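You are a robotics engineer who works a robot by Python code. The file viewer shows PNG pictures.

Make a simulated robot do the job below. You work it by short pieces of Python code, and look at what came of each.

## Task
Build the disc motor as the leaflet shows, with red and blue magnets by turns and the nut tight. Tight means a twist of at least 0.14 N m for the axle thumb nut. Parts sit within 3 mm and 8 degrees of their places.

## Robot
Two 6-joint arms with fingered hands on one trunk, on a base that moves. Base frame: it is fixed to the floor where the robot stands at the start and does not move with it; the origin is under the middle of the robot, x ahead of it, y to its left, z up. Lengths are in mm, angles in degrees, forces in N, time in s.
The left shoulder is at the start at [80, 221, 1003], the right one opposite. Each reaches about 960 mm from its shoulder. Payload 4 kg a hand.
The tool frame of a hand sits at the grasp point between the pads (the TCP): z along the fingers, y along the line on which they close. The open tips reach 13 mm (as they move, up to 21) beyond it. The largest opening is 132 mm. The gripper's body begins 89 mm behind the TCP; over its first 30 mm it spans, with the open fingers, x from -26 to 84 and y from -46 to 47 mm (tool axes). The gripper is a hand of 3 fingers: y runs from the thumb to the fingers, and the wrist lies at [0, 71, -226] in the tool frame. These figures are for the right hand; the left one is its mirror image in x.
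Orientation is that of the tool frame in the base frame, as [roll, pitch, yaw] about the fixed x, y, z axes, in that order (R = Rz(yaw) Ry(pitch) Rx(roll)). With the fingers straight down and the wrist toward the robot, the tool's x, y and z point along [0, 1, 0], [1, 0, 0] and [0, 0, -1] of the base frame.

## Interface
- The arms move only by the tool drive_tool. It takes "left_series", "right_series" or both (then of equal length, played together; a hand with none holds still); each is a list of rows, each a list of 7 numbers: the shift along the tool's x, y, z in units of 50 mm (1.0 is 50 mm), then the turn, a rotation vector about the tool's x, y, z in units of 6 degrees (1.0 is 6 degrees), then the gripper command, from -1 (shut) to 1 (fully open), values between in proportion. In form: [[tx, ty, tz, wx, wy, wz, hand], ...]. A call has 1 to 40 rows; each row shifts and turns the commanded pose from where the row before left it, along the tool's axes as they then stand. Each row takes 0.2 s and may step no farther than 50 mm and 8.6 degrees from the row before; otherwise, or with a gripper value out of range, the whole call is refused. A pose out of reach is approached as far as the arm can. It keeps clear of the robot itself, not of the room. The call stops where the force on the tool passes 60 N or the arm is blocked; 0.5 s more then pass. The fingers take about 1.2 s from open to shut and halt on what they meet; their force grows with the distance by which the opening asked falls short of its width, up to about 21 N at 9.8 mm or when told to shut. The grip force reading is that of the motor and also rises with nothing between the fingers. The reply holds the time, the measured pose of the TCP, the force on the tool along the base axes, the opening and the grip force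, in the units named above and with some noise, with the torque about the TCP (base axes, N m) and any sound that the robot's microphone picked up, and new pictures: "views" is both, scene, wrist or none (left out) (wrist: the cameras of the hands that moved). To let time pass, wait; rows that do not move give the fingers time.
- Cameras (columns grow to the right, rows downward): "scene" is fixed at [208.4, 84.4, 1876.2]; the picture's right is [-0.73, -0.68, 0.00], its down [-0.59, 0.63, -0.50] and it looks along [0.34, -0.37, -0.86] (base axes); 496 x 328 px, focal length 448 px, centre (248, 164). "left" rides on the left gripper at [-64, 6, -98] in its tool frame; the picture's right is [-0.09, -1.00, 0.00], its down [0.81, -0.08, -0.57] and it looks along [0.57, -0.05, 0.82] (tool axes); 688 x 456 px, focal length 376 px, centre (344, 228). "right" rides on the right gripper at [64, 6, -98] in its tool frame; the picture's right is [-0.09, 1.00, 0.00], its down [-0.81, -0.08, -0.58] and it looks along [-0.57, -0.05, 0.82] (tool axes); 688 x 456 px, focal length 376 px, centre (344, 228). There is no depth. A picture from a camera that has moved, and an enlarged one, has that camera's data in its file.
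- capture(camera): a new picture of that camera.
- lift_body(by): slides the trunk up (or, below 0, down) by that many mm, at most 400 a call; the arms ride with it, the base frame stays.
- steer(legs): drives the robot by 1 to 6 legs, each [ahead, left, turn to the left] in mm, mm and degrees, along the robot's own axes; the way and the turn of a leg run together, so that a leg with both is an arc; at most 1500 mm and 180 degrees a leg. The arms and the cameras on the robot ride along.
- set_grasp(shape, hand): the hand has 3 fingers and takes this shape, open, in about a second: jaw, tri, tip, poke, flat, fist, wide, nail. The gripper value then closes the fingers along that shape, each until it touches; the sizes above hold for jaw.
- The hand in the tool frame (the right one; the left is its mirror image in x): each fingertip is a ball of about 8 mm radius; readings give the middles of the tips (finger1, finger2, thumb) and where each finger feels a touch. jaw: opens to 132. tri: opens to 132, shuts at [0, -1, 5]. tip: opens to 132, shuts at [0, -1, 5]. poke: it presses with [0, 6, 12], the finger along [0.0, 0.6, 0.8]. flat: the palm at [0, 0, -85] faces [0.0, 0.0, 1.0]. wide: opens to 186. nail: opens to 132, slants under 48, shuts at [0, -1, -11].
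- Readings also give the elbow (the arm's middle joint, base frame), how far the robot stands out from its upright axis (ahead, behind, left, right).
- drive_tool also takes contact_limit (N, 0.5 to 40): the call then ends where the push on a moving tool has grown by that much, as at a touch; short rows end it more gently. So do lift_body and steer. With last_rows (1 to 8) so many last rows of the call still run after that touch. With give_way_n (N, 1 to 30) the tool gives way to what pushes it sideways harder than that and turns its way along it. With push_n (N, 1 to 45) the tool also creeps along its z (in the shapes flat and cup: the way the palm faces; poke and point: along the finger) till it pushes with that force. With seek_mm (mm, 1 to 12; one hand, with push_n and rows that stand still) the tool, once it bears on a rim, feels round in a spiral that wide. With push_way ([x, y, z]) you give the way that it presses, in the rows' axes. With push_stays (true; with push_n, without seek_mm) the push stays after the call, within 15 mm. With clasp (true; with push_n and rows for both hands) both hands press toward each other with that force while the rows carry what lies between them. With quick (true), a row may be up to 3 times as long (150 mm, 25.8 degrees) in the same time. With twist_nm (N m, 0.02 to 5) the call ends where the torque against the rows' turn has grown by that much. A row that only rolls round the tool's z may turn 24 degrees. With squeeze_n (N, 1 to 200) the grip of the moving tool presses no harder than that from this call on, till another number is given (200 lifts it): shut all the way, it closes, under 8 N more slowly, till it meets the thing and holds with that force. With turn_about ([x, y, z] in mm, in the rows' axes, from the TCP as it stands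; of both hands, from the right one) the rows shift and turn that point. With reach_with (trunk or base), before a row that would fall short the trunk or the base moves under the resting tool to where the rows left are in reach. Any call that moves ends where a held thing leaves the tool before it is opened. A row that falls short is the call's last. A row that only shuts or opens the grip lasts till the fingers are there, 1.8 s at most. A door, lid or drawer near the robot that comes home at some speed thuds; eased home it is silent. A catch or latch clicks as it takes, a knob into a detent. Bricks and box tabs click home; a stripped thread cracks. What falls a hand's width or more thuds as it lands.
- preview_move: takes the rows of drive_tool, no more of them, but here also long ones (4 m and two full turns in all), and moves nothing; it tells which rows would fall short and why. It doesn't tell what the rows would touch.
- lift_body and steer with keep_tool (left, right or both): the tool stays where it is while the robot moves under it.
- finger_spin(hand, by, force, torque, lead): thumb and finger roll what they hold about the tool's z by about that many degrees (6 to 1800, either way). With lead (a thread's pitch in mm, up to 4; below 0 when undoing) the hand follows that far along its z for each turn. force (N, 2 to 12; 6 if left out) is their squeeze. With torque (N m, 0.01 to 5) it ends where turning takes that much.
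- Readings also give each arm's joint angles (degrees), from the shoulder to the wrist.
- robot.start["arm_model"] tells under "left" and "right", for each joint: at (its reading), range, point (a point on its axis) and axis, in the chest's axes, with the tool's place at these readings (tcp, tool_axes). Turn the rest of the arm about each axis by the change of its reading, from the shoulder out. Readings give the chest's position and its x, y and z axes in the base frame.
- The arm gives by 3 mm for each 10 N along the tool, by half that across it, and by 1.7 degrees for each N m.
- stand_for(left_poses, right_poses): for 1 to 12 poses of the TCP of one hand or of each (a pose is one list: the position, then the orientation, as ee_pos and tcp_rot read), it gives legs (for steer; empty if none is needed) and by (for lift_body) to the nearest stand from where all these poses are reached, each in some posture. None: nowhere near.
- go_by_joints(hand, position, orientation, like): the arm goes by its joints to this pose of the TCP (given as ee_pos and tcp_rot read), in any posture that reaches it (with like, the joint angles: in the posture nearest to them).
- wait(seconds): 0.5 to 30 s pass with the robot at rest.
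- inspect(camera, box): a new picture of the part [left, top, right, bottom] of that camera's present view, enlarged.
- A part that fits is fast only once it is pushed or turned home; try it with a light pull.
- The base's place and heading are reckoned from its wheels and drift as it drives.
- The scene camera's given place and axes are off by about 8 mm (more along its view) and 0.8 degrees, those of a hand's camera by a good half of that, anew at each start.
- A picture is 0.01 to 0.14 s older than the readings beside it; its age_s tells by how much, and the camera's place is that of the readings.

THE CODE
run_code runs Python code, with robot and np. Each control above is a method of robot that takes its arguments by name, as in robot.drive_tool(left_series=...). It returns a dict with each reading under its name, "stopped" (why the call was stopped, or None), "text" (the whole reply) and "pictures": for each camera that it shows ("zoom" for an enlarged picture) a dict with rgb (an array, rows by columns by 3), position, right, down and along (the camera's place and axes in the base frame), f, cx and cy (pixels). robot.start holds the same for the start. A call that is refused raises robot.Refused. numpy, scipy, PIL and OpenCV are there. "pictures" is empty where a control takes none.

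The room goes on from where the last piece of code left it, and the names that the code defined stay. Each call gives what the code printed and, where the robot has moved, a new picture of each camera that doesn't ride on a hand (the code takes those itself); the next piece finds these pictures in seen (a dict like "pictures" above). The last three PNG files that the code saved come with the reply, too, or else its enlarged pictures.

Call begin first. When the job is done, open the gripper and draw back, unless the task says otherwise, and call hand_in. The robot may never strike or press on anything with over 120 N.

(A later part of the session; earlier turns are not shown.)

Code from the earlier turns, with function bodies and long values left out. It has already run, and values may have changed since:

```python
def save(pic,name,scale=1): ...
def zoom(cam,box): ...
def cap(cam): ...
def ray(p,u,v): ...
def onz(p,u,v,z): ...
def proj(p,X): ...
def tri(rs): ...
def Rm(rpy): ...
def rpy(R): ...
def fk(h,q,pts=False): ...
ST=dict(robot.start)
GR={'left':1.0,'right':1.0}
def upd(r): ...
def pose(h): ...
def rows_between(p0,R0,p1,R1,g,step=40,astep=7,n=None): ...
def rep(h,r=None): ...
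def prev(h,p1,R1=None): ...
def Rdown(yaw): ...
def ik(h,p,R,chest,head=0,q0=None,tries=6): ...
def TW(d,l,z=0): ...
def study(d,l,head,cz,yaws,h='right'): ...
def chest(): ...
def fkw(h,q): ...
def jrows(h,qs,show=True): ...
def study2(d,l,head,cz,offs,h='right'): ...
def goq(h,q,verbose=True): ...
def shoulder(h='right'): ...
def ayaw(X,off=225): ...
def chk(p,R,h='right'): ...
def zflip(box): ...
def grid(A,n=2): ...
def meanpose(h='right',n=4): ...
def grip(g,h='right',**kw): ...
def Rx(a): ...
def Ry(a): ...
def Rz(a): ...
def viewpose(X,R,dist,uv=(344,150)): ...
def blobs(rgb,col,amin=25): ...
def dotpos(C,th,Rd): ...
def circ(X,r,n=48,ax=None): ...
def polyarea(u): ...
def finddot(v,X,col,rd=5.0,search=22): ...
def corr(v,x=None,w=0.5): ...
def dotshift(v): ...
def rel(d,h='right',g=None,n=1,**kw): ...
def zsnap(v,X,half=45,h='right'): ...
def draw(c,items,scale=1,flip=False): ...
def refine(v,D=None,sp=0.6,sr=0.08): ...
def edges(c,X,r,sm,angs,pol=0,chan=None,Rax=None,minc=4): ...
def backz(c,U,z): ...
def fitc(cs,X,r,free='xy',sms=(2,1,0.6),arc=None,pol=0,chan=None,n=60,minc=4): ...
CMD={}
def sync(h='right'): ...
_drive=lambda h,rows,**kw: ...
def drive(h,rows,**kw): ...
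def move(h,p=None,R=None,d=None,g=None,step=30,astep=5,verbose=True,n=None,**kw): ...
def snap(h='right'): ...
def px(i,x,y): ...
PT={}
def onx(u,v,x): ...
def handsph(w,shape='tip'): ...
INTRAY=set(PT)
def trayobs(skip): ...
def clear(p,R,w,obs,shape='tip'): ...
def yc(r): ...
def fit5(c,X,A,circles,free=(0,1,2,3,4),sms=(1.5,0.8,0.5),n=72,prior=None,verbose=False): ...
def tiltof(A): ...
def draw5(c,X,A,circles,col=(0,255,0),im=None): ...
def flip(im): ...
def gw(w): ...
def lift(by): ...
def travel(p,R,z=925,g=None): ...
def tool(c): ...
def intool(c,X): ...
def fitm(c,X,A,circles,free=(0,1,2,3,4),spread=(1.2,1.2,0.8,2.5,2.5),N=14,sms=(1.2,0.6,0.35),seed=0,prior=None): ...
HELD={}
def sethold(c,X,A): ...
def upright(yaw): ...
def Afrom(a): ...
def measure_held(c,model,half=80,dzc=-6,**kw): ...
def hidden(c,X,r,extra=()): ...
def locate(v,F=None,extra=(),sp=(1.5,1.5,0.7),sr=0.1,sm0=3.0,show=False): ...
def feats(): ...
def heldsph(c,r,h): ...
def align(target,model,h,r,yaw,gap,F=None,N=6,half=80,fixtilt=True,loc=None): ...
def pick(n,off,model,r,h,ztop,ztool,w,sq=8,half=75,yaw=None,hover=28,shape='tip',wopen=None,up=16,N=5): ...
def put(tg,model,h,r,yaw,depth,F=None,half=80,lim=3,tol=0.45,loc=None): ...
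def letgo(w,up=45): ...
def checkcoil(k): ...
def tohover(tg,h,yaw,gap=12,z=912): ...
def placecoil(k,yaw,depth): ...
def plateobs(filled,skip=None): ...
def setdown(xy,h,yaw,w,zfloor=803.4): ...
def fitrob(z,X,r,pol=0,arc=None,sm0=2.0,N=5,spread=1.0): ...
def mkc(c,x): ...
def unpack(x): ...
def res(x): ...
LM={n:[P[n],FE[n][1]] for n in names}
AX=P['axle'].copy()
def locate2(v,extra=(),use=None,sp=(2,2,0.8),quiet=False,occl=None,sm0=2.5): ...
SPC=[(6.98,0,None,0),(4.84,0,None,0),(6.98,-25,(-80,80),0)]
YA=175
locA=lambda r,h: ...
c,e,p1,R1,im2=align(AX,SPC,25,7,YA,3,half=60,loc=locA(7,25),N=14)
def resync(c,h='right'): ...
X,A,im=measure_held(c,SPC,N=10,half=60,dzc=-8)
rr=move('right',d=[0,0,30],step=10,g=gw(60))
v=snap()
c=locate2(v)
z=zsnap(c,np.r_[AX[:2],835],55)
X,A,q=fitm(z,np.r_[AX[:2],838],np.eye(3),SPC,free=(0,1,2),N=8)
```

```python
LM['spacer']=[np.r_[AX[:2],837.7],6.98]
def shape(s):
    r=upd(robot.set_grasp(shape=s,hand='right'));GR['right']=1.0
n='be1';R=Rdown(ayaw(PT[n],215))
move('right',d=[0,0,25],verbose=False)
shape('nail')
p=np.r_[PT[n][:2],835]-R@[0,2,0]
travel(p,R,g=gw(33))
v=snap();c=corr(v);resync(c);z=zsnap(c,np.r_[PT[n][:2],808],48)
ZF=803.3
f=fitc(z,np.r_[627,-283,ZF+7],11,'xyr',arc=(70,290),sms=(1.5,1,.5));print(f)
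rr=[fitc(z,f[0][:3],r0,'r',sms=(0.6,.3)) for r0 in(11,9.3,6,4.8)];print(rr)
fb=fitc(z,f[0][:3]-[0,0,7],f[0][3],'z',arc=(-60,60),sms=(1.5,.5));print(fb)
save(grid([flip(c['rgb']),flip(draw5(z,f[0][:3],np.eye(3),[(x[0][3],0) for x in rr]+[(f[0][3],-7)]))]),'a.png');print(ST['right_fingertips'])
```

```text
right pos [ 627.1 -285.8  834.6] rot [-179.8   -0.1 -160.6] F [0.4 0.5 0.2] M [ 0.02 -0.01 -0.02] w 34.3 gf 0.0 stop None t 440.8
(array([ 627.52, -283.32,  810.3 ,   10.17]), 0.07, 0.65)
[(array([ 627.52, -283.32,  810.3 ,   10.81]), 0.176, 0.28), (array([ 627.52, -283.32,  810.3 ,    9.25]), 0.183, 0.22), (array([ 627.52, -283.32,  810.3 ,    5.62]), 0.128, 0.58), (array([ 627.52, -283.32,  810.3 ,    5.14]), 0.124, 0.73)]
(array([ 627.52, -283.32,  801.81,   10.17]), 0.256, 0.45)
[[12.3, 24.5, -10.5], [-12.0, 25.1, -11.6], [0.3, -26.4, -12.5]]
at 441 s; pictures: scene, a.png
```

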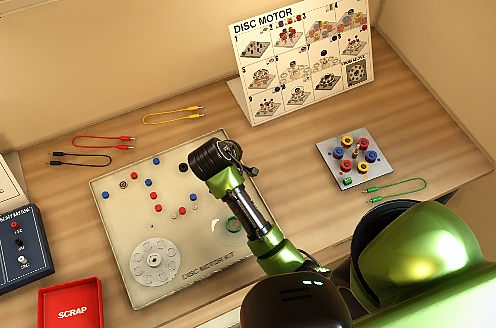

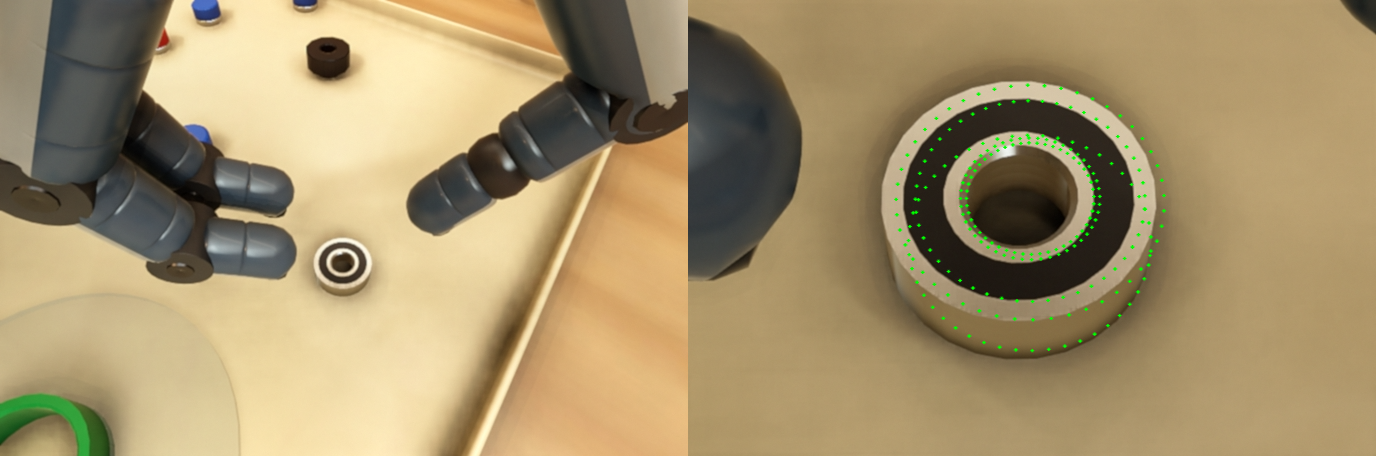

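```python
X0=onz(z,688-(1018-688),456-197,ZF+7.5)
f=fitc(z,X0,9.2,'xyr',pol=1,sms=(1,.5,.3));print(f)
rr=[fitc(z,f[0][:3],r0,'r',sms=(0.5,.3),pol=p_) for r0,p_ in((11,0),(9.2,1),(6,-1),(4.7,0))];print(rr)
fb=fitc(z,f[0][:3]-[0,0,7.5],rr[0][0][3],'z',arc=(-60,60),sms=(1.5,.5));print(fb)
save(grid([flip(c['rgb']),flip(draw5(z,f[0][:3],np.eye(3),[(x[0][3],0) for x in rr]+[(rr[0][0][3],fb[0][2]-f[0][2])]))]),'a.png')
```

```text
(array([ 627.17, -282.45,  810.8 ,    9.25]), 0.014, 1.0)
[(array([ 627.17, -282.45,  810.8 ,   11.01]), 0.018, 1.0), (array([ 627.17, -282.45,  810.8 ,    9.25]), 0.014, 1.0), (array([ 627.17, -282.45,  810.8 ,    6.05]), 0.01, 1.0), (array([ 627.17, -282.45,  810.8 ,    4.77]), 0.018, 1.0)]
(array([ 627.17, -282.45,  803.76,   11.01]), 0.019, 0.95)
at 441 s; pictures: a.png
```

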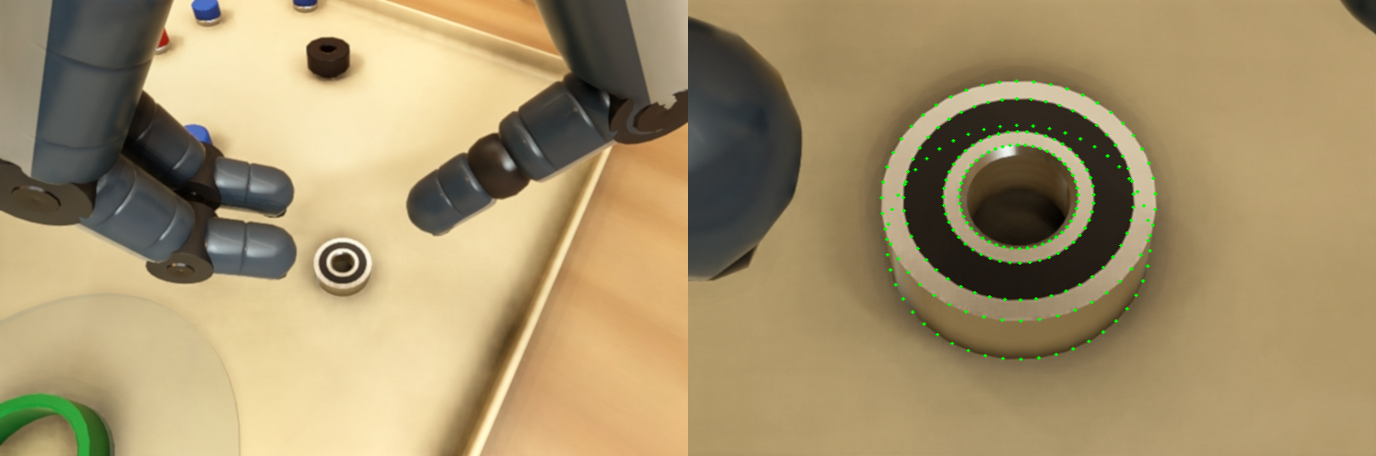

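```python
BEA=[(9.19,0,None,1),(6.01,0,None,-1),(10.94,0,None,0),(4.74,0,None,0),(10.94,-7,(-60,60),0)]
ZF=804.2
def nailpick(n,model,r,h,X,w,ycen,sq=5,half=60,up=16):
    for gap in(12,None):
        v=snap();c=corr(v);z=zsnap(c,X-[0,0,h/3],half)
        X,A,q=fitm(z,X,np.eye(3),model,free=(0,1,2),N=6,sms=(1.5,0.8,0.5,0.35));t=intool(c,X);print('seen',X,q,'in tool',t)
        im0=flip(draw5(z,X,A,model))
        if q[0][1]<30 or abs(X[2]-ZF-h)>3: save(grid([flip(c['rgb']),im0]),'a.png');raise Exception('poor fit')
        pt,Rt=tool(c);d=Rt@(t-np.array([0,ycen,-h]))   # floor at the TCP
        if gap: move('right',d=d+[0,0,gap],g=gw(w),step=10,verbose=False)
    move('right',d=np.r_[d[:2]*0.8,d[2]+4],step=4,contact_limit=3)
    g=GR['right']
    rr=drive('right',[[0,0,0,0,0,0,g]]*8,push_n=3);rep('right',rr);print(rr.get('right_touch'),rr.get('right_mean force'))
    v=snap();c=corr(v);z=zsnap(c,X-[0,0,h/3],half+15)
    X,A,q=fitm(z,X,np.eye(3),model,free=(0,1,2),N=6,sms=(1.5,0.8,0.5,0.35));t=intool(c,X);print('down, in tool',t);im0=flip(draw5(z,X,A,model))
    rr=drive('right',[[0,0,0,0,0,0,-1]]*3,push_n=3,squeeze_n=sq);rep('right',rr);print(ST['right_fingertips'],rr.get('right_touch'))
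    rr=move('right',d=[0,0,up],step=8);print(rr.get('right_touch'))
    INTRAY.discard(n)
    HELD['X']=t+[0,0.8,0];HELD['a']=np.array([0,0,-1.])
    v=snap();c=corr(v);resync(c);X,A,im=measure_held(c,model,half=half+15,dzc=-h/3,N=20)
    save(grid([im0,im]),'a.png')
nailpick('be1',BEA,11,7,np.array([627.2,-282.5,811.3]),32,1.5)
```

```text
seen [ 627.04 -282.81  811.23] [(-0.02, 60), (0.01, 60), (0.01, 60), (-0.01, 60), (-0.01, 20)] in tool [-1.5   3.57 23.06]
seen [ 626.78 -283.23  810.04] [(-0.01, 60), (0.0, 60), (0.0, 59), (0.01, 52), (0.0, 19)] in tool [0.15 1.64 4.66]
right pos [ 627.1 -283.1  808.4] rot [-179.8   -0.1 -160.6] F [ 0.5 -0.7  0.6] M [-0.01  0.01  0.01] w 32.4 gf 0.1 stop None t 444.1
right pos [ 628.2 -283.7  802.7] rot [-179.5   -0.1 -160.6] F [-1.7 -0.1  4.5] M [-0.08 -0.06 -0.03] w 32.4 gf 0.1 stop None t 446.0
[None, None, [0.1, -23.5, -2.2]] [0.16, -0.31, 1.04]
down, in tool [ 0.38  1.36 -8.92]
right pos [ 628.1 -284.4  802.5] rot [-179.8   -0.1 -160.6] F [-1.1 -0.2  1.9] M [0.03 0.01 0.  ] w 13.8 gf 5.1 stop None t 448.0
[[12.0, 13.5, -10.9], [-11.7, 14.4, -11.3], [-0.9, -15.7, -11.8]] [[6.5, 9.4, -4.1], [-6.5, 9.7, -3.9], [-0.2, -9.7, -8.6]]
right pos [ 627.2 -282.6  818.6] rot [-179.8   -0.1 -160.6] F [1.  0.1 0. ] M [0.01 0.03 0.  ] w 13.1 gf 4.7 stop None t 448.9
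[[6.9, 9.4, -4.2], [-6.8, 8.9, -3.3], [0.4, -10.5, -7.3]]
fit [(-0.02, 48), (0.02, 60), (-0.02, 40), (0.01, 60), (0.0, 13)] tilt [-0.69  0.72]
held at [ 0.52  1.84 -8.16] tilt in tool [0.56 0.69]
at 449 s; pictures: scene, a.png
```

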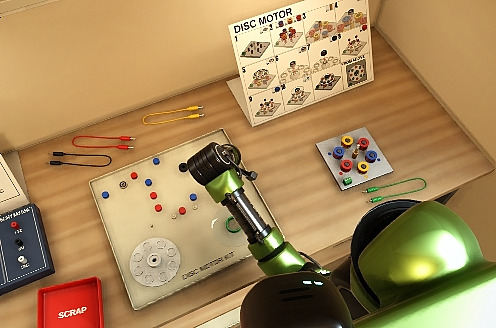

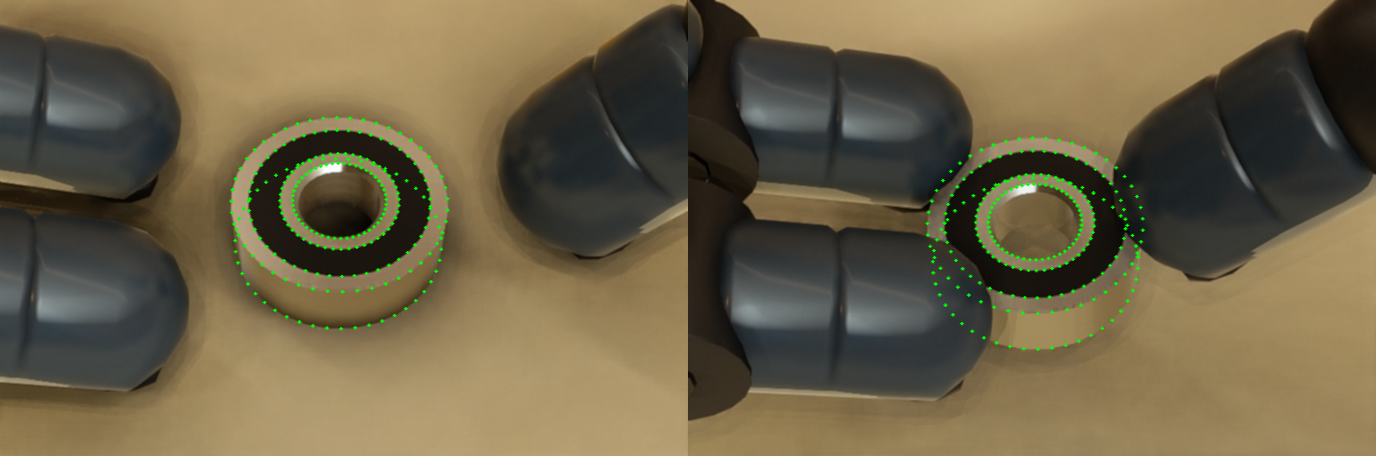

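```python
def snapc(extra_r=None,h=None):
    v=snap();c=locate2(v,extra=heldsph(corr(v),extra_r,h) if extra_r else ());resync(c);return c
def alignloop(tg,model,h,r,half,loc,gap=3,tol=0.35,N=8,its=6,fixtilt=True):
    for it in range(its):
        c,e,p1,R1,im=align(tg,model,h,r,0,gap,half=half,loc=loc,N=N,fixtilt=fixtilt)
        if c.get('n',1)<1 or np.linalg.norm(e[:2])>7:
            save(grid([flip(c['rgb']),im]),'b.png');raise Exception('target not confirmed')
        if it>0 and np.linalg.norm(e[:2])<tol and e[2]<gap+2: break
        p0=CMD['right'][0]
        if it>0: p1[:2]=p0[:2]+0.65*(p1[:2]-p0[:2])
        if it==its-1: break
        move('right',p1,R1,step=5,verbose=False)
    resync(c)
    save(grid([flip(c['rgb']),im]),'b.png');return e
tohover(AX,7,YA,gap=12,z=905)
e=alignloop(AX,BEA,7,11,75,locA(11,7))
```

```text
right pos [ 627.  -284.1  867.4] rot [-179.8   -0.1 -160.6] F [-0.1 -0.8 -0.2] M [-0.01  0.03 -0.01] w 0.0 gf 3.3 stop stopped in row 4 (right hand): the held thing left the tool; the commanded pose is now the measured one t 450.6
Traceback (most recent call last):
  File "code75", line 15, in <module>
    tohover(AX,7,YA,gap=12,z=905)
    ~~~~~~~^^^^^^^^^^^^^^^^^^^^^^
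  File "code53", line 2, in tohover
    R=upright(yaw);travel(np.array(tg)+[0,0,h+gap]-R@HELD['X'],R,z=z)
                   ~~~~~~^^^^^^^^^^^^^^^^^^^^^^^^^^^^^^^^^^^^^^^^^^^^
  File "code44", line 40, in travel
    if r['stopped']: raise Exception('stopped')
                     ^^^^^^^^^^^^^^^^^^^^^^^^^^
Exception: stopped
at 451 s; pictures: scene
```

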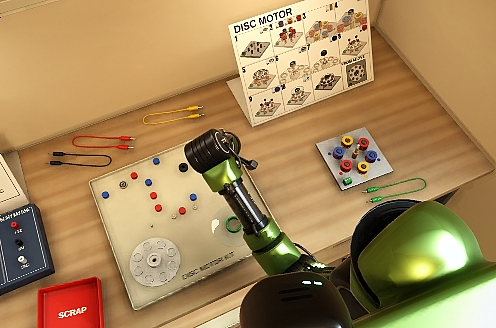

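```python
print(ST['text'].split('\n')[-6:])
move('right',d=[0,0,25],g=gw(90))
v=snap();c=corr(v);resync(c)
save(flip(c['rgb']),'a.png',1.5)
```

```text
['robot x, y, heading: [143.8, 71.6, -10.2]', 'stands out: [585.0, 290.0, 754.0, 327.0]', 'chest position: [144.7, 73.3, 1292.1]', 'chest axes: [[0.9838, -0.1792, -0.0021], [0.1792, 0.9838, -0.0008], [0.0022, 0.0005, 1.0]]', 'stops so far: 2, the hardest at 62 N', 'stopped in row 4 (right hand): the held thing left the tool; the commanded pose is now the measured one']
right pos [ 628.3 -283.7  890.6] rot [-179.7   -0.1 -160.6] F [-0.1 -0.4  0.7] M [0.   0.01 0.  ] w 88.0 gf 0.3 stop None t 451.5
at 452 s; pictures: scene, a.png
```

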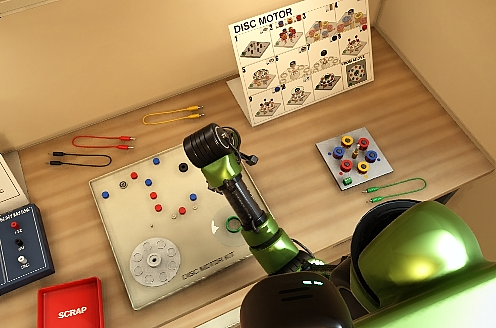

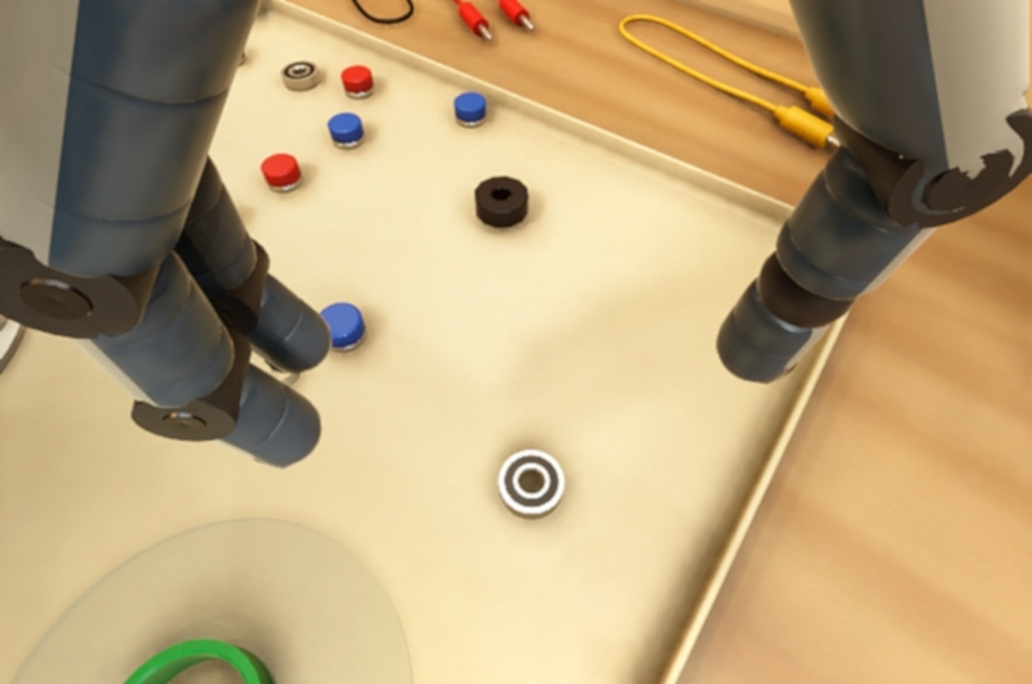

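```python
Xb=onz(c,688-532/1.5,456-481/1.5,811.2);print(Xb)
shape('jaw');R=Rdown(ayaw(Xb,215))
travel(np.r_[Xb[:2],840]-R@[0,2.6,0],R,g=gw(30),z=860)
def see(X,model,h,half=60,free=(0,1,2),N=6):
    v=snap();c=corr(v);z=zsnap(c,X-[0,0,h/3],half)
    X,A,q=fitm(z,X,np.eye(3),model,free=free,N=N,sms=(1.5,0.8,0.5,0.35));t=intool(c,X);print('seen',X,q,'in tool',t)
    return c,X,t,flip(draw5(z,X,A,model))
c,Xb,t,im=see(Xb,BEA,7,N=12);resync(c)
print(ST['right_fingertips'])
save(grid([flip(c['rgb']),im]),'a.png')
```

```text
[ 628.65 -286.05  811.2 ]
right pos [ 629.7 -287.5  839.9] rot [-179.9    0.2 -161.1] F [-0.2  0.   0.1] M [ 0.    0.   -0.02] w 32.2 gf 0.3 stop None t 454.6
seen [ 628.5  -285.95  811.69] [(-0.02, 60), (0.01, 60), (0.01, 60), (-0.01, 60), (-0.01, 19)] in tool [-0.29  2.66 28.85]
[[12.3, 21.8, 5.5], [-12.5, 22.7, 4.9], [-0.4, -24.1, 4.1]]
at 455 s; pictures: scene, a.png
```

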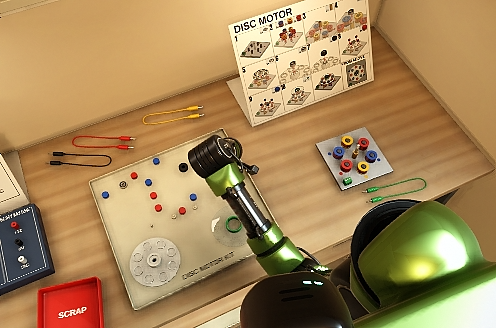

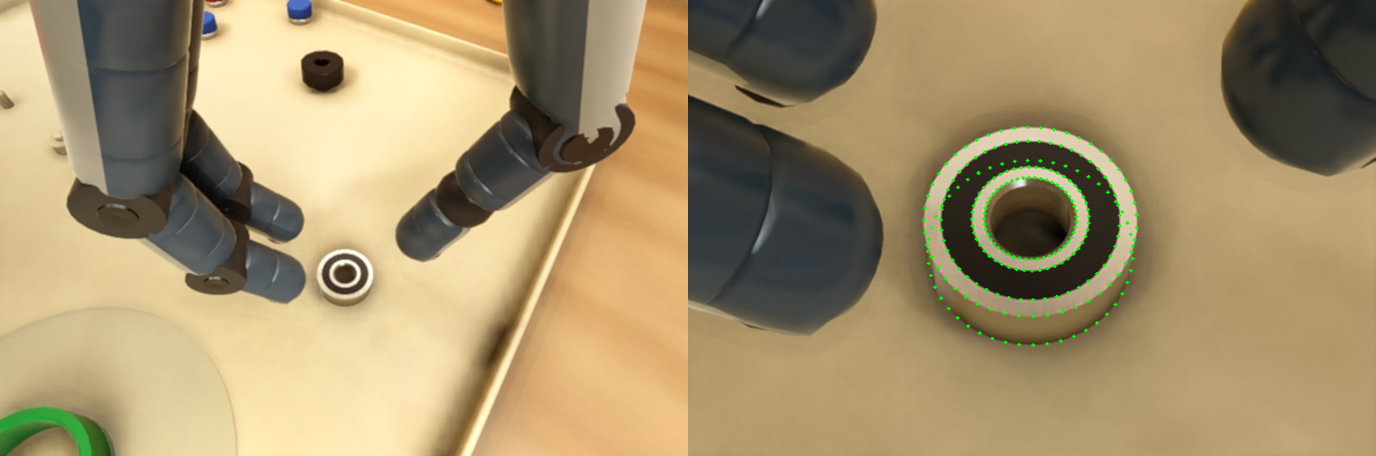

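```python
shape('nail');grip(gw(32))
def nailgrab(X,model,h,ycen,push,sq,half=70,w=32,tiltx=0):
    c,X,t,im=see(X,model,h);resync(c);pt,Rt=tool(c)
    d=Rt@(t-np.array([0,ycen,-h]))
    move('right',d=d+[0,0,8],g=gw(w),step=10,verbose=False)
    c,X,t,im=see(X,model,h);pt,Rt=tool(c);d=Rt@(t-np.array([0,ycen,-h]))
    move('right',d=np.r_[d[:2]*0.8,d[2]+3],step=4,contact_limit=3,verbose=False)
    rr=drive('right',[[0,0,0,0,0,0,GR['right']]]*8,push_n=push);rep('right',rr);print(ST['right_fingertips'],rr.get('right_touch'))
    rr=drive('right',[[0,0,0,0,0,0,-1]]*3,push_n=push,squeeze_n=sq);rep('right',rr);print(ST['right_fingertips'],rr.get('right_touch'))
    HELD['X']=np.array([0.3,ycen+0.3,-h-1.7]);HELD['a']=np.array([0,0,-1.])
    return X
def watch(model,h,half,times=(0,1,2,4)):
    ims=[]
    for s_ in times:
        if s_: r=upd(robot.wait(seconds=s_))
        v=snap();c=corr(v);print(ST['clock'],'w',ST['right_grip_width'],ST['right_finger_force'],ST['text'].split('right_touch:')[-1].split('\n')[0] if 'right_touch' in ST['text'] else 'no touch')
        X,A,im=measure_held(c,model,half=half,dzc=-h/3,N=10);ims.append(im)
        if ST['right_grip_width']<3: break
    save(grid(ims),'a.png')
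Xb=nailgrab(Xb,BEA,7,1.5,5,3)
move('right',d=[0,0,7],step=3.5)
watch(BEA,7,70)
```

```text
seen [ 628.52 -285.93  811.61] [(-0.02, 60), (0.01, 60), (0.01, 60), (-0.01, 60), (-0.01, 19)] in tool [-0.31  2.67 28.92]
seen [ 628.51 -285.65  811.05] [(-0.01, 60), (0.0, 60), (-0.01, 58), (0.01, 50), (-0.0, 19)] in tool [0.71 1.79 0.96]
right pos [ 628.6 -288.   801.7] rot [-179.6    0.4 -161.3] F [-1.2 -1.5  5.2] M [-0.14 -0.02 -0.08] w 32.2 gf 0.0 stop None t 463.2
[[12.8, 23.9, -11.1], [-12.5, 23.9, -10.6], [0.2, -24.3, -12.6]] [None, None, [2.2, -25.0, -2.6]]
right pos [ 629.1 -288.1  801.6] rot [-180.     0.5 -161.1] F [ 1.6 -2.9  3.3] M [-0.02  0.02  0.  ] w 14.8 gf 3.2 stop None t 464.8
[[11.8, 13.8, -11.0], [-12.6, 13.3, -11.3], [0.2, -16.5, -12.8]] [[6.7, 8.5, -4.6], [-6.8, 8.4, -6.4], [1.8, -12.4, -6.3]]
right pos [ 628.  -286.   806.1] rot [-179.9    0.3 -161.2] F [-0.5  0.5 -0.8] M [-0.03 -0.06  0.  ] w 14.8 gf 3.6 stop None t 465.7
466.2 w 14.8 3.4  [[6.9, 9.5, -5.3], [-7.1, 9.2, -6.4], [0.5, -11.1, -9.0]]
fit [(-0.01, 54), (0.01, 60), (-0.01, 41), (0.0, 46), (-0.0, 14)] tilt [0.97 0.17]
held at [ 0.9   1.18 -8.87] tilt in tool [-1.24 -0.2 ]
467.7 w 14.8 3.0  [[7.3, 9.1, -4.8], [-8.0, 8.9, -6.0], [1.0, -10.6, -8.6]]
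fit [(-0.01, 53), (0.01, 60), (-0.0, 40), (-0.0, 46), (-0.01, 14)] tilt [0.97 0.23]
held at [ 0.91  1.18 -8.89] tilt in tool [-1.26 -0.14]
470.2 w 11.2 2.6  [[6.4, 5.8, -3.9], -, [1.5, -12.3, -2.5]]
fit [(0.0, 16), (0.03, 16), (-0.05, 20), (-0.03, 19), (0.03, 8)] tilt [ 17.16 -12.53]
held at [ 14.04   3.55 -24.08] tilt in tool [-12.46 -17.45]
474.8 w 9.8 2.5  [[6.9, 5.4, -4.2], -, [0.6, -11.7, -3.4]]
fit [(0.02, 7), (0.02, 6), (0.02, 18), (-0.01, 28), (0.02, 7)] tilt [ 23.81 -19.78]
held at [ 14.32   4.21 -24.39] tilt in tool [-16.39 -26.45]
at 475 s; pictures: scene, a.png
```

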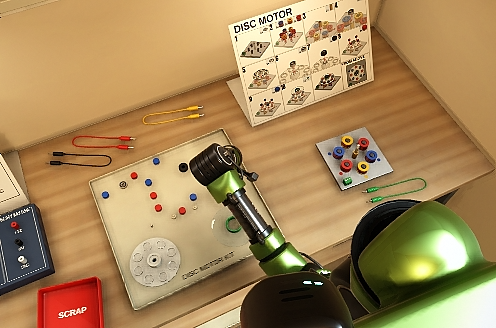

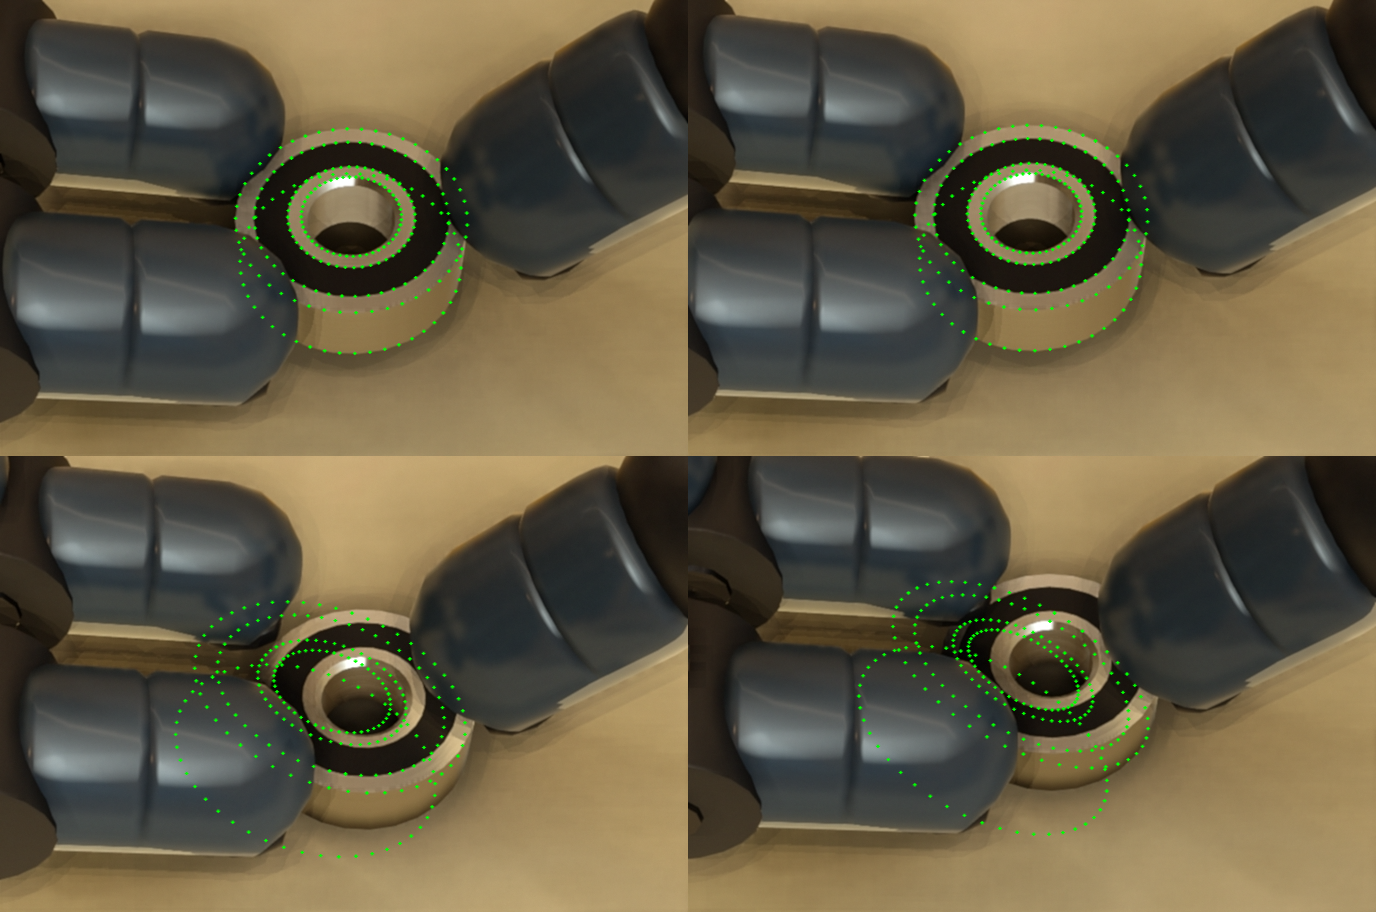

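```python
grip(gw(34));move('right',d=[0,0,14],step=7)
def nailgrab(X,model,h,ycen,push,sq,wshut=0,half=70,w=32):
    c,X,t,im=see(X,model,h,N=12);resync(c);pt,Rt=tool(c)
    d=Rt@(t-np.array([0,ycen,-h]))
    move('right',d=d+[0,0,8],g=gw(w),step=10,verbose=False)
    c,X,t,im=see(X,model,h);pt,Rt=tool(c);d=Rt@(t-np.array([0,ycen,-h]))
    move('right',d=np.r_[d[:2]*0.8,d[2]+3],step=4,contact_limit=3,verbose=False)
    rr=drive('right',[[0,0,0,0,0,0,GR['right']]]*8,push_n=push);rep('right',rr);print(ST['right_fingertips'],rr.get('right_touch'))
    rr=drive('right',[[0,0,0,0,0,0,gw(wshut)]]*3,push_n=push,squeeze_n=sq);rep('right',rr);print(ST['right_fingertips'],rr.get('right_touch'))
    HELD['X']=np.array([0.3,ycen+0.3,-h-1.7]);HELD['a']=np.array([0,0,-1.])
    return X
def log(n=16,dt=0.5):
    for i in range(n):
        r=upd(robot.wait(seconds=dt));print(ST['clock'],ST['right_grip_width'],ST['right_finger_force'],ST['right_fingertips'],r.get('right_touch'))
        if not r.get('right_touch'): break
Xb=nailgrab(Xb+[0,-2,0],BEA,7,1.5,5,200,wshut=13.5)
move('right',d=[0,0,9],step=3)
log()
v=snap();X,A,im=measure_held(corr(v),BEA,half=70,dzc=-2,N=10);save(im,'a.png')
```

```text
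right pos [ 628.8 -288.3  820.9] rot [-179.9    0.3 -161.2] F [0.7 0.  0.2] M [ 0.   -0.03 -0.02] w 33.5 gf 0.1 stop None t 477.0
seen [ 629.55 -287.15  811.18] [(-0.01, 60), (0.01, 60), (0.01, 60), (0.0, 56), (0.0, 19)] in tool [-0.69  0.31  9.82]
seen [ 629.   -286.1   810.48] [(-0.01, 60), (0.0, 60), (0.0, 60), (0.01, 52), (-0.0, 20)] in tool [0.   1.49 1.53]
right pos [ 631.  -288.9  802.3] rot [-179.6    0.4 -161.1] F [-0.6 -0.2  5.8] M [-0.13 -0.03  0.  ] w 32.6 gf 0.1 stop None t 481.6
[[10.7, 23.9, -11.0], [-12.0, 24.0, -11.0], [0.1, -24.9, -11.7]] [None, None, [1.8, -23.9, -2.2]]
right pos [ 630.2 -288.5  800.8] rot [-179.9    0.4 -161.1] F [ 1.1 -1.   3.7] M [ 0.01  0.02 -0.02] w 15.7 gf 4.3 stop None t 483.1
[[12.2, 14.9, -10.3], [-12.1, 13.8, -11.2], [0.3, -15.7, -12.9]] [[7.1, 9.7, -5.2], [-6.9, 8.8, -5.8], [0.7, -9.7, -8.7]]
right pos [ 629.5 -287.8  808.3] rot [-180.     0.3 -161.2] F [-0.1  0.   0.7] M [ 0.01 -0.01  0.  ] w 15.7 gf 4.8 stop None t 484.1
484.6 14.5 0.0 [[12.2, 14.3, -11.8], [-12.1, 13.8, -11.2], [0.3, -15.7, -12.9]] None
fit [(0.0, 20), (0.05, 12), (-0.01, 17), (-0.07, 21), (-0.1, 5)] tilt [7.69 6.26]
held at [  4.8    4.15 -14.08] tilt in tool [-9.6   3.43]
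at 485 s; pictures: scene, a.png
```

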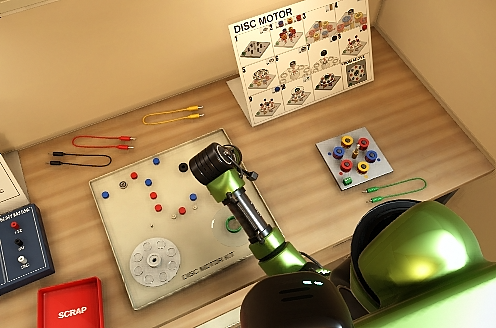

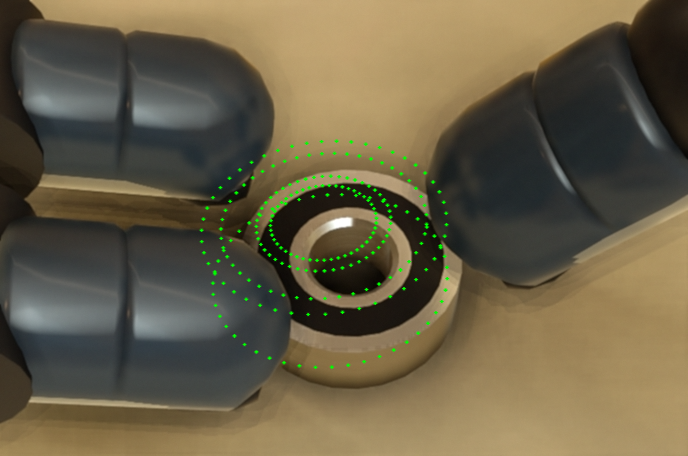

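```python
grip(gw(34));move('right',d=[0,0,14],step=7)
Xb=nailgrab(Xb,BEA,7,1.5,3,1.5,wshut=0)
move('right',d=[0,0,8],step=3)
log(24)
v=snap();X,A,im=measure_held(corr(v),BEA,half=70,dzc=-2,N=10);save(im,'a.png')
```

```text
right pos [ 630.3 -288.4  821.4] rot [-180.     0.3 -161.1] F [-0.1  0.7 -0.2] M [ 0.01 -0.03  0.03] w 32.7 gf 0.1 stop None t 486.8
seen [ 628.1  -287.21  810.84] [(-0.01, 60), (0.0, 60), (-0.01, 60), (0.01, 53), (0.0, 19)] in tool [ 1.66  1.55 11.15]
seen [ 627.96 -287.56  810.88] [(-0.01, 60), (0.0, 60), (-0.0, 58), (0.01, 50), (-0.0, 19)] in tool [-0.06  1.14  0.83]
right pos [ 629.2 -287.8  801.6] rot [-179.8    0.2 -161.2] F [-1.1 -0.1  2.6] M [-0.03 -0.04 -0.02] w 32.3 gf 0.1 stop None t 491.7
[[11.9, 24.2, -11.1], [-12.3, 24.6, -10.8], [-1.1, -25.2, -13.3]] [None, None, [1.8, -24.3, -2.1]]
right pos [ 629.6 -287.5  801.8] rot [-179.9    0.3 -161.1] F [1.1 0.3 1.5] M [-0.03  0.02  0.  ] w 15.4 gf 2.0 stop None t 493.3
[[11.6, 13.6, -11.3], [-11.6, 14.5, -10.4], [0.2, -16.5, -11.9]] [[7.0, 7.5, -5.0], [-7.4, 9.3, -4.6], [2.4, -11.8, -7.2]]
right pos [ 629.4 -289.3  808.5] rot [-179.9    0.3 -161.3] F [ 0.3 -0.5 -0.3] M [0.01 0.02 0.02] w 15.3 gf 1.8 stop None t 494.3
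494.8 15.3 2.1 [[11.6, 13.6, -11.3], [-11.6, 14.5, -10.4], [0.2, -16.5, -11.9]] [[6.7, 8.8, -5.1], [-8.1, 8.7, -4.5], [1.2, -10.1, -9.7]]
495.3 15.3 1.0 [[11.6, 13.6, -11.3], [-11.6, 14.5, -10.4], [0.2, -16.5, -11.9]] [[5.7, 7.9, -5.5], [-6.0, 8.7, -5.0], [0.3, -9.8, -9.1]]
495.8 15.3 1.8 [[11.6, 13.6, -11.3], [-11.6, 14.5, -10.4], [0.2, -16.5, -11.9]] [[6.6, 7.8, -4.4], [-6.6, 8.5, -4.6], [1.0, -9.7, -8.0]]
496.4 15.3 1.6 [[11.6, 13.6, -11.3], [-11.6, 14.5, -10.4], [0.2, -16.5, -11.9]] [[6.6, 8.0, -5.0], [-6.9, 9.1, -4.8], [0.9, -10.0, -9.4]]
496.9 15.3 1.7 [[11.6, 13.6, -11.3], [-11.6, 14.5, -10.4], [0.2, -16.5, -11.9]] [[7.1, 7.7, -5.0], [-8.0, 9.0, -4.4], [1.1, -9.6, -8.9]]
497.4 15.3 1.5 [[11.6, 13.6, -11.3], [-11.6, 14.5, -10.4], [0.2, -16.5, -11.9]] [[6.6, 8.2, -4.8], [-7.5, 8.5, -4.8], [1.1, -9.6, -9.1]]
497.9 15.3 1.5 [[11.6, 13.6, -11.3], [-11.6, 14.5, -10.4], [0.2, -16.5, -11.9]] [[7.4, 7.7, -5.1], [-7.1, 9.0, -4.3], [1.0, -9.7, -9.0]]
498.4 15.3 1.3 [[11.6, 13.6, -11.3], [-11.6, 14.5, -10.4], [0.2, -16.5, -11.9]] [[6.7, 8.4, -4.9], [-6.9, 8.7, -5.6], [0.5, -9.6, -8.5]]
498.9 15.3 1.2 [[11.6, 13.6, -11.3], [-11.6, 14.5, -10.4], [0.2, -16.5, -11.9]] [[6.9, 8.9, -4.9], [-7.1, 9.0, -5.2], [1.6, -9.3, -8.8]]
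499.4 15.3 1.7 [[11.6, 13.6, -11.3], [-11.6, 14.5, -10.4], [0.2, -16.5, -11.9]] [[6.8, 7.6, -4.7], [-6.4, 8.6, -5.0], [1.3, -9.8, -9.4]]
499.9 15.3 1.0 [[11.6, 13.6, -11.3], [-11.6, 14.5, -10.4], [0.2, -16.5, -11.9]] [[7.7, 8.3, -5.3], [-6.9, 9.4, -5.2], [0.7, -9.9, -9.5]]
500.4 15.3 1.4 [[11.6, 13.6, -11.3], [-11.6, 14.5, -10.4], [0.2, -16.5, -11.9]] [[5.9, 7.7, -5.2], [-7.4, 9.9, -4.7], [1.0, -9.7, -9.3]]
500.9 15.3 2.0 [[11.6, 13.6, -11.3], [-11.6, 14.5, -10.4], [0.2, -16.5, -11.9]] [[6.5, 7.9, -4.8], [-6.9, 8.2, -5.1], [1.2, -9.4, -8.8]]
501.4 15.3 1.4 [[11.6, 13.6, -11.3], [-11.6, 14.5, -10.4], [0.2, -16.5, -11.9]] [[7.1, 7.9, -4.4], [-7.4, 9.4, -5.0], [1.0, -10.0, -9.0]]
502.0 15.3 1.4 [[11.6, 13.6, -11.3], [-11.6, 14.5, -10.4], [0.2, -16.5, -11.9]] [[6.8, 7.9, -5.5], [-7.4, 9.0, -4.9], [1.1, -10.1, -9.1]]
502.5 15.3 1.8 [[11.6, 13.6, -11.3], [-11.6, 14.5, -10.4], [0.2, -16.5, -11.9]] [[7.1, 7.9, -5.2], [-7.3, 9.2, -5.0], [1.4, -10.6, -9.1]]
503.0 15.3 1.1 [[11.6, 13.6, -11.3], [-11.6, 14.5, -10.4], [0.2, -16.5, -11.9]] [[7.3, 7.9, -5.0], [-7.8, 9.2, -5.4], [1.4, -10.6, -8.6]]
503.5 15.3 1.3 [[11.6, 13.6, -11.3], [-11.6, 14.5, -10.4], [0.2, -16.5, -11.9]] [[7.2, 8.4, -4.4], [-7.0, 9.3, -4.9], [0.4, -10.4, -8.3]]
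504.0 15.3 1.3 [[11.6, 13.6, -11.3], [-11.6, 14.5, -10.4], [0.2, -16.5, -11.9]] [[6.3, 7.9, -6.0], [-7.6, 8.7, -5.2], [1.1, -10.2, -8.7]]
504.5 15.3 1.3 [[11.6, 13.6, -11.3], [-11.6, 14.5, -10.4], [0.2, -16.5, -11.9]] [[7.5, 7.6, -5.4], [-6.8, 8.8, -4.2], [1.1, -10.2, -9.0]]
505.0 15.3 1.8 [[11.6, 13.6, -11.3], [-11.6, 14.5, -10.4], [0.2, -16.5, -11.9]] [[7.3, 8.5, -4.7], [-7.0, 9.1, -6.0], [1.1, -10.2, -8.8]]
505.5 15.3 1.8 [[11.6, 13.6, -11.3], [-11.6, 14.5, -10.4], [0.2, -16.5, -11.9]] [[7.4, 7.5, -5.0], [-7.0, 8.4, -5.1], [1.2, -10.8, -9.0]]
506.0 15.3 1.6 [[11.6, 13.6, -11.3], [-11.6, 14.5, -10.4], [0.2, -16.5, -11.9]] [[7.2, 7.7, -5.0], [-6.2, 9.3, -5.1], [0.9, -9.9, -8.6]]
506.6 15.3 1.8 [[11.6, 13.6, -11.3], [-11.6, 14.5, -10.4], [0.2, -16.5, -11.9]] [[7.3, 7.6, -5.0], [-6.4, 9.2, -4.8], [0.7, -9.5, -8.9]]
fit [(-0.01, 54), (0.01, 60), (0.0, 44), (0.0, 55), (-0.0, 14)] tilt [-0.46 -0.13]
held at [ 0.56  1.38 -8.46] tilt in tool [ 0.17 -0.03]
at 507 s; pictures: scene, a.png
```

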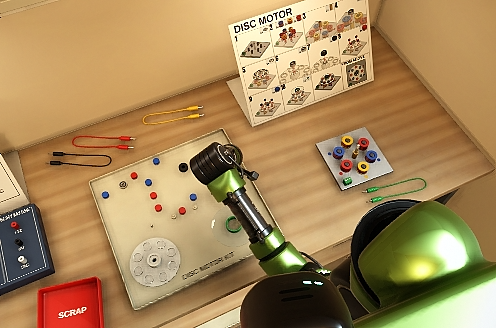

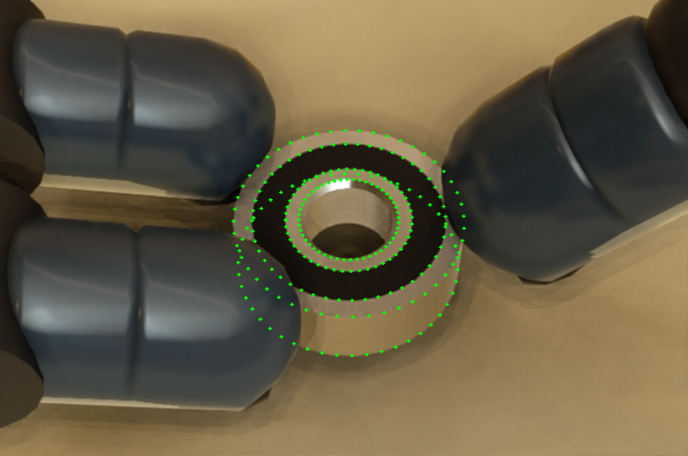

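```python
for n in('peg1','peg2'):
    a0=ayaw(PT[n],0);s=n
    for off in range(170,256,8):
        R=Rdown(a0+off);p=np.r_[PT[n][:2],803]-R@[0,1.5,0];s+=' %d:%s'%(off,clear(p,R,28,trayobs(n),'nail'))
    print(s)
move('right',d=[0,0,16],step=4)
p0,R0=CMD['right']
r=move('right',np.r_[PT['peg1'][:2]+[12,-28],p0[2]],step=8)
v=snap();c=corr(v);X,A,im=measure_held(c,BEA,half=70,dzc=-2,N=6)
z=zsnap(c,PT['peg1']-[0,0,2],38)
save(grid([flip(c['rgb']),flip(z['rgb'])]),'a.png')
```

```text
peg1 170:(-5.7, 'mR1') 178:(-6.8, 'mR1') 186:(-6.8, 'mR1') 194:(-6.4, 'mR1') 202:(-4.2, 'mR1') 210:(-4.7, 'mB1') 218:(-7.4, 'mB1') 226:(-8.0, 'mB1') 234:(-8.0, 'mB1') 242:(-8.0, 'mB1') 250:(-8.0, 'mB1')
peg2 170:(-8.0, 'mR1') 178:(-8.0, 'mR1') 186:(-6.5, 'mR1') 194:(-3.6, 'mR1') 202:(-0.6, 'mR1') 210:(2.4, 'mR1') 218:(5.4, 'mR1') 226:(8.3, 'mR1') 234:(11.0, 'mR1') 242:(10.4, 'mR1') 250:(7.6, 'mR1')
right pos [ 628.9 -287.9  825.6] rot [-179.9    0.3 -161. ] F [-0.2 -0.2 -0.8] M [-0.01  0.    0.02] w 5.3 gf 0.0 stop stopped in row 4 (right hand): the held thing left the tool; the commanded pose is now the measured one t 508.5
right pos [ 661.1 -208.8  824.7] rot [-179.9    0.2 -161.2] F [-0.3  0.4 -0.8] M [-0.02  0.01 -0.01] w 0.0 gf 1.9 stop None t 511.4
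fit [(0.07, 1), (0.09, 1), (-0.0, 14), (0.0, 15), (-0.05, 7)] tilt [2.7  0.41]
held at [ -0.8    1.02 -10.37] tilt in tool [-2.96 -0.61]
at 512 s; pictures: scene, a.png
```

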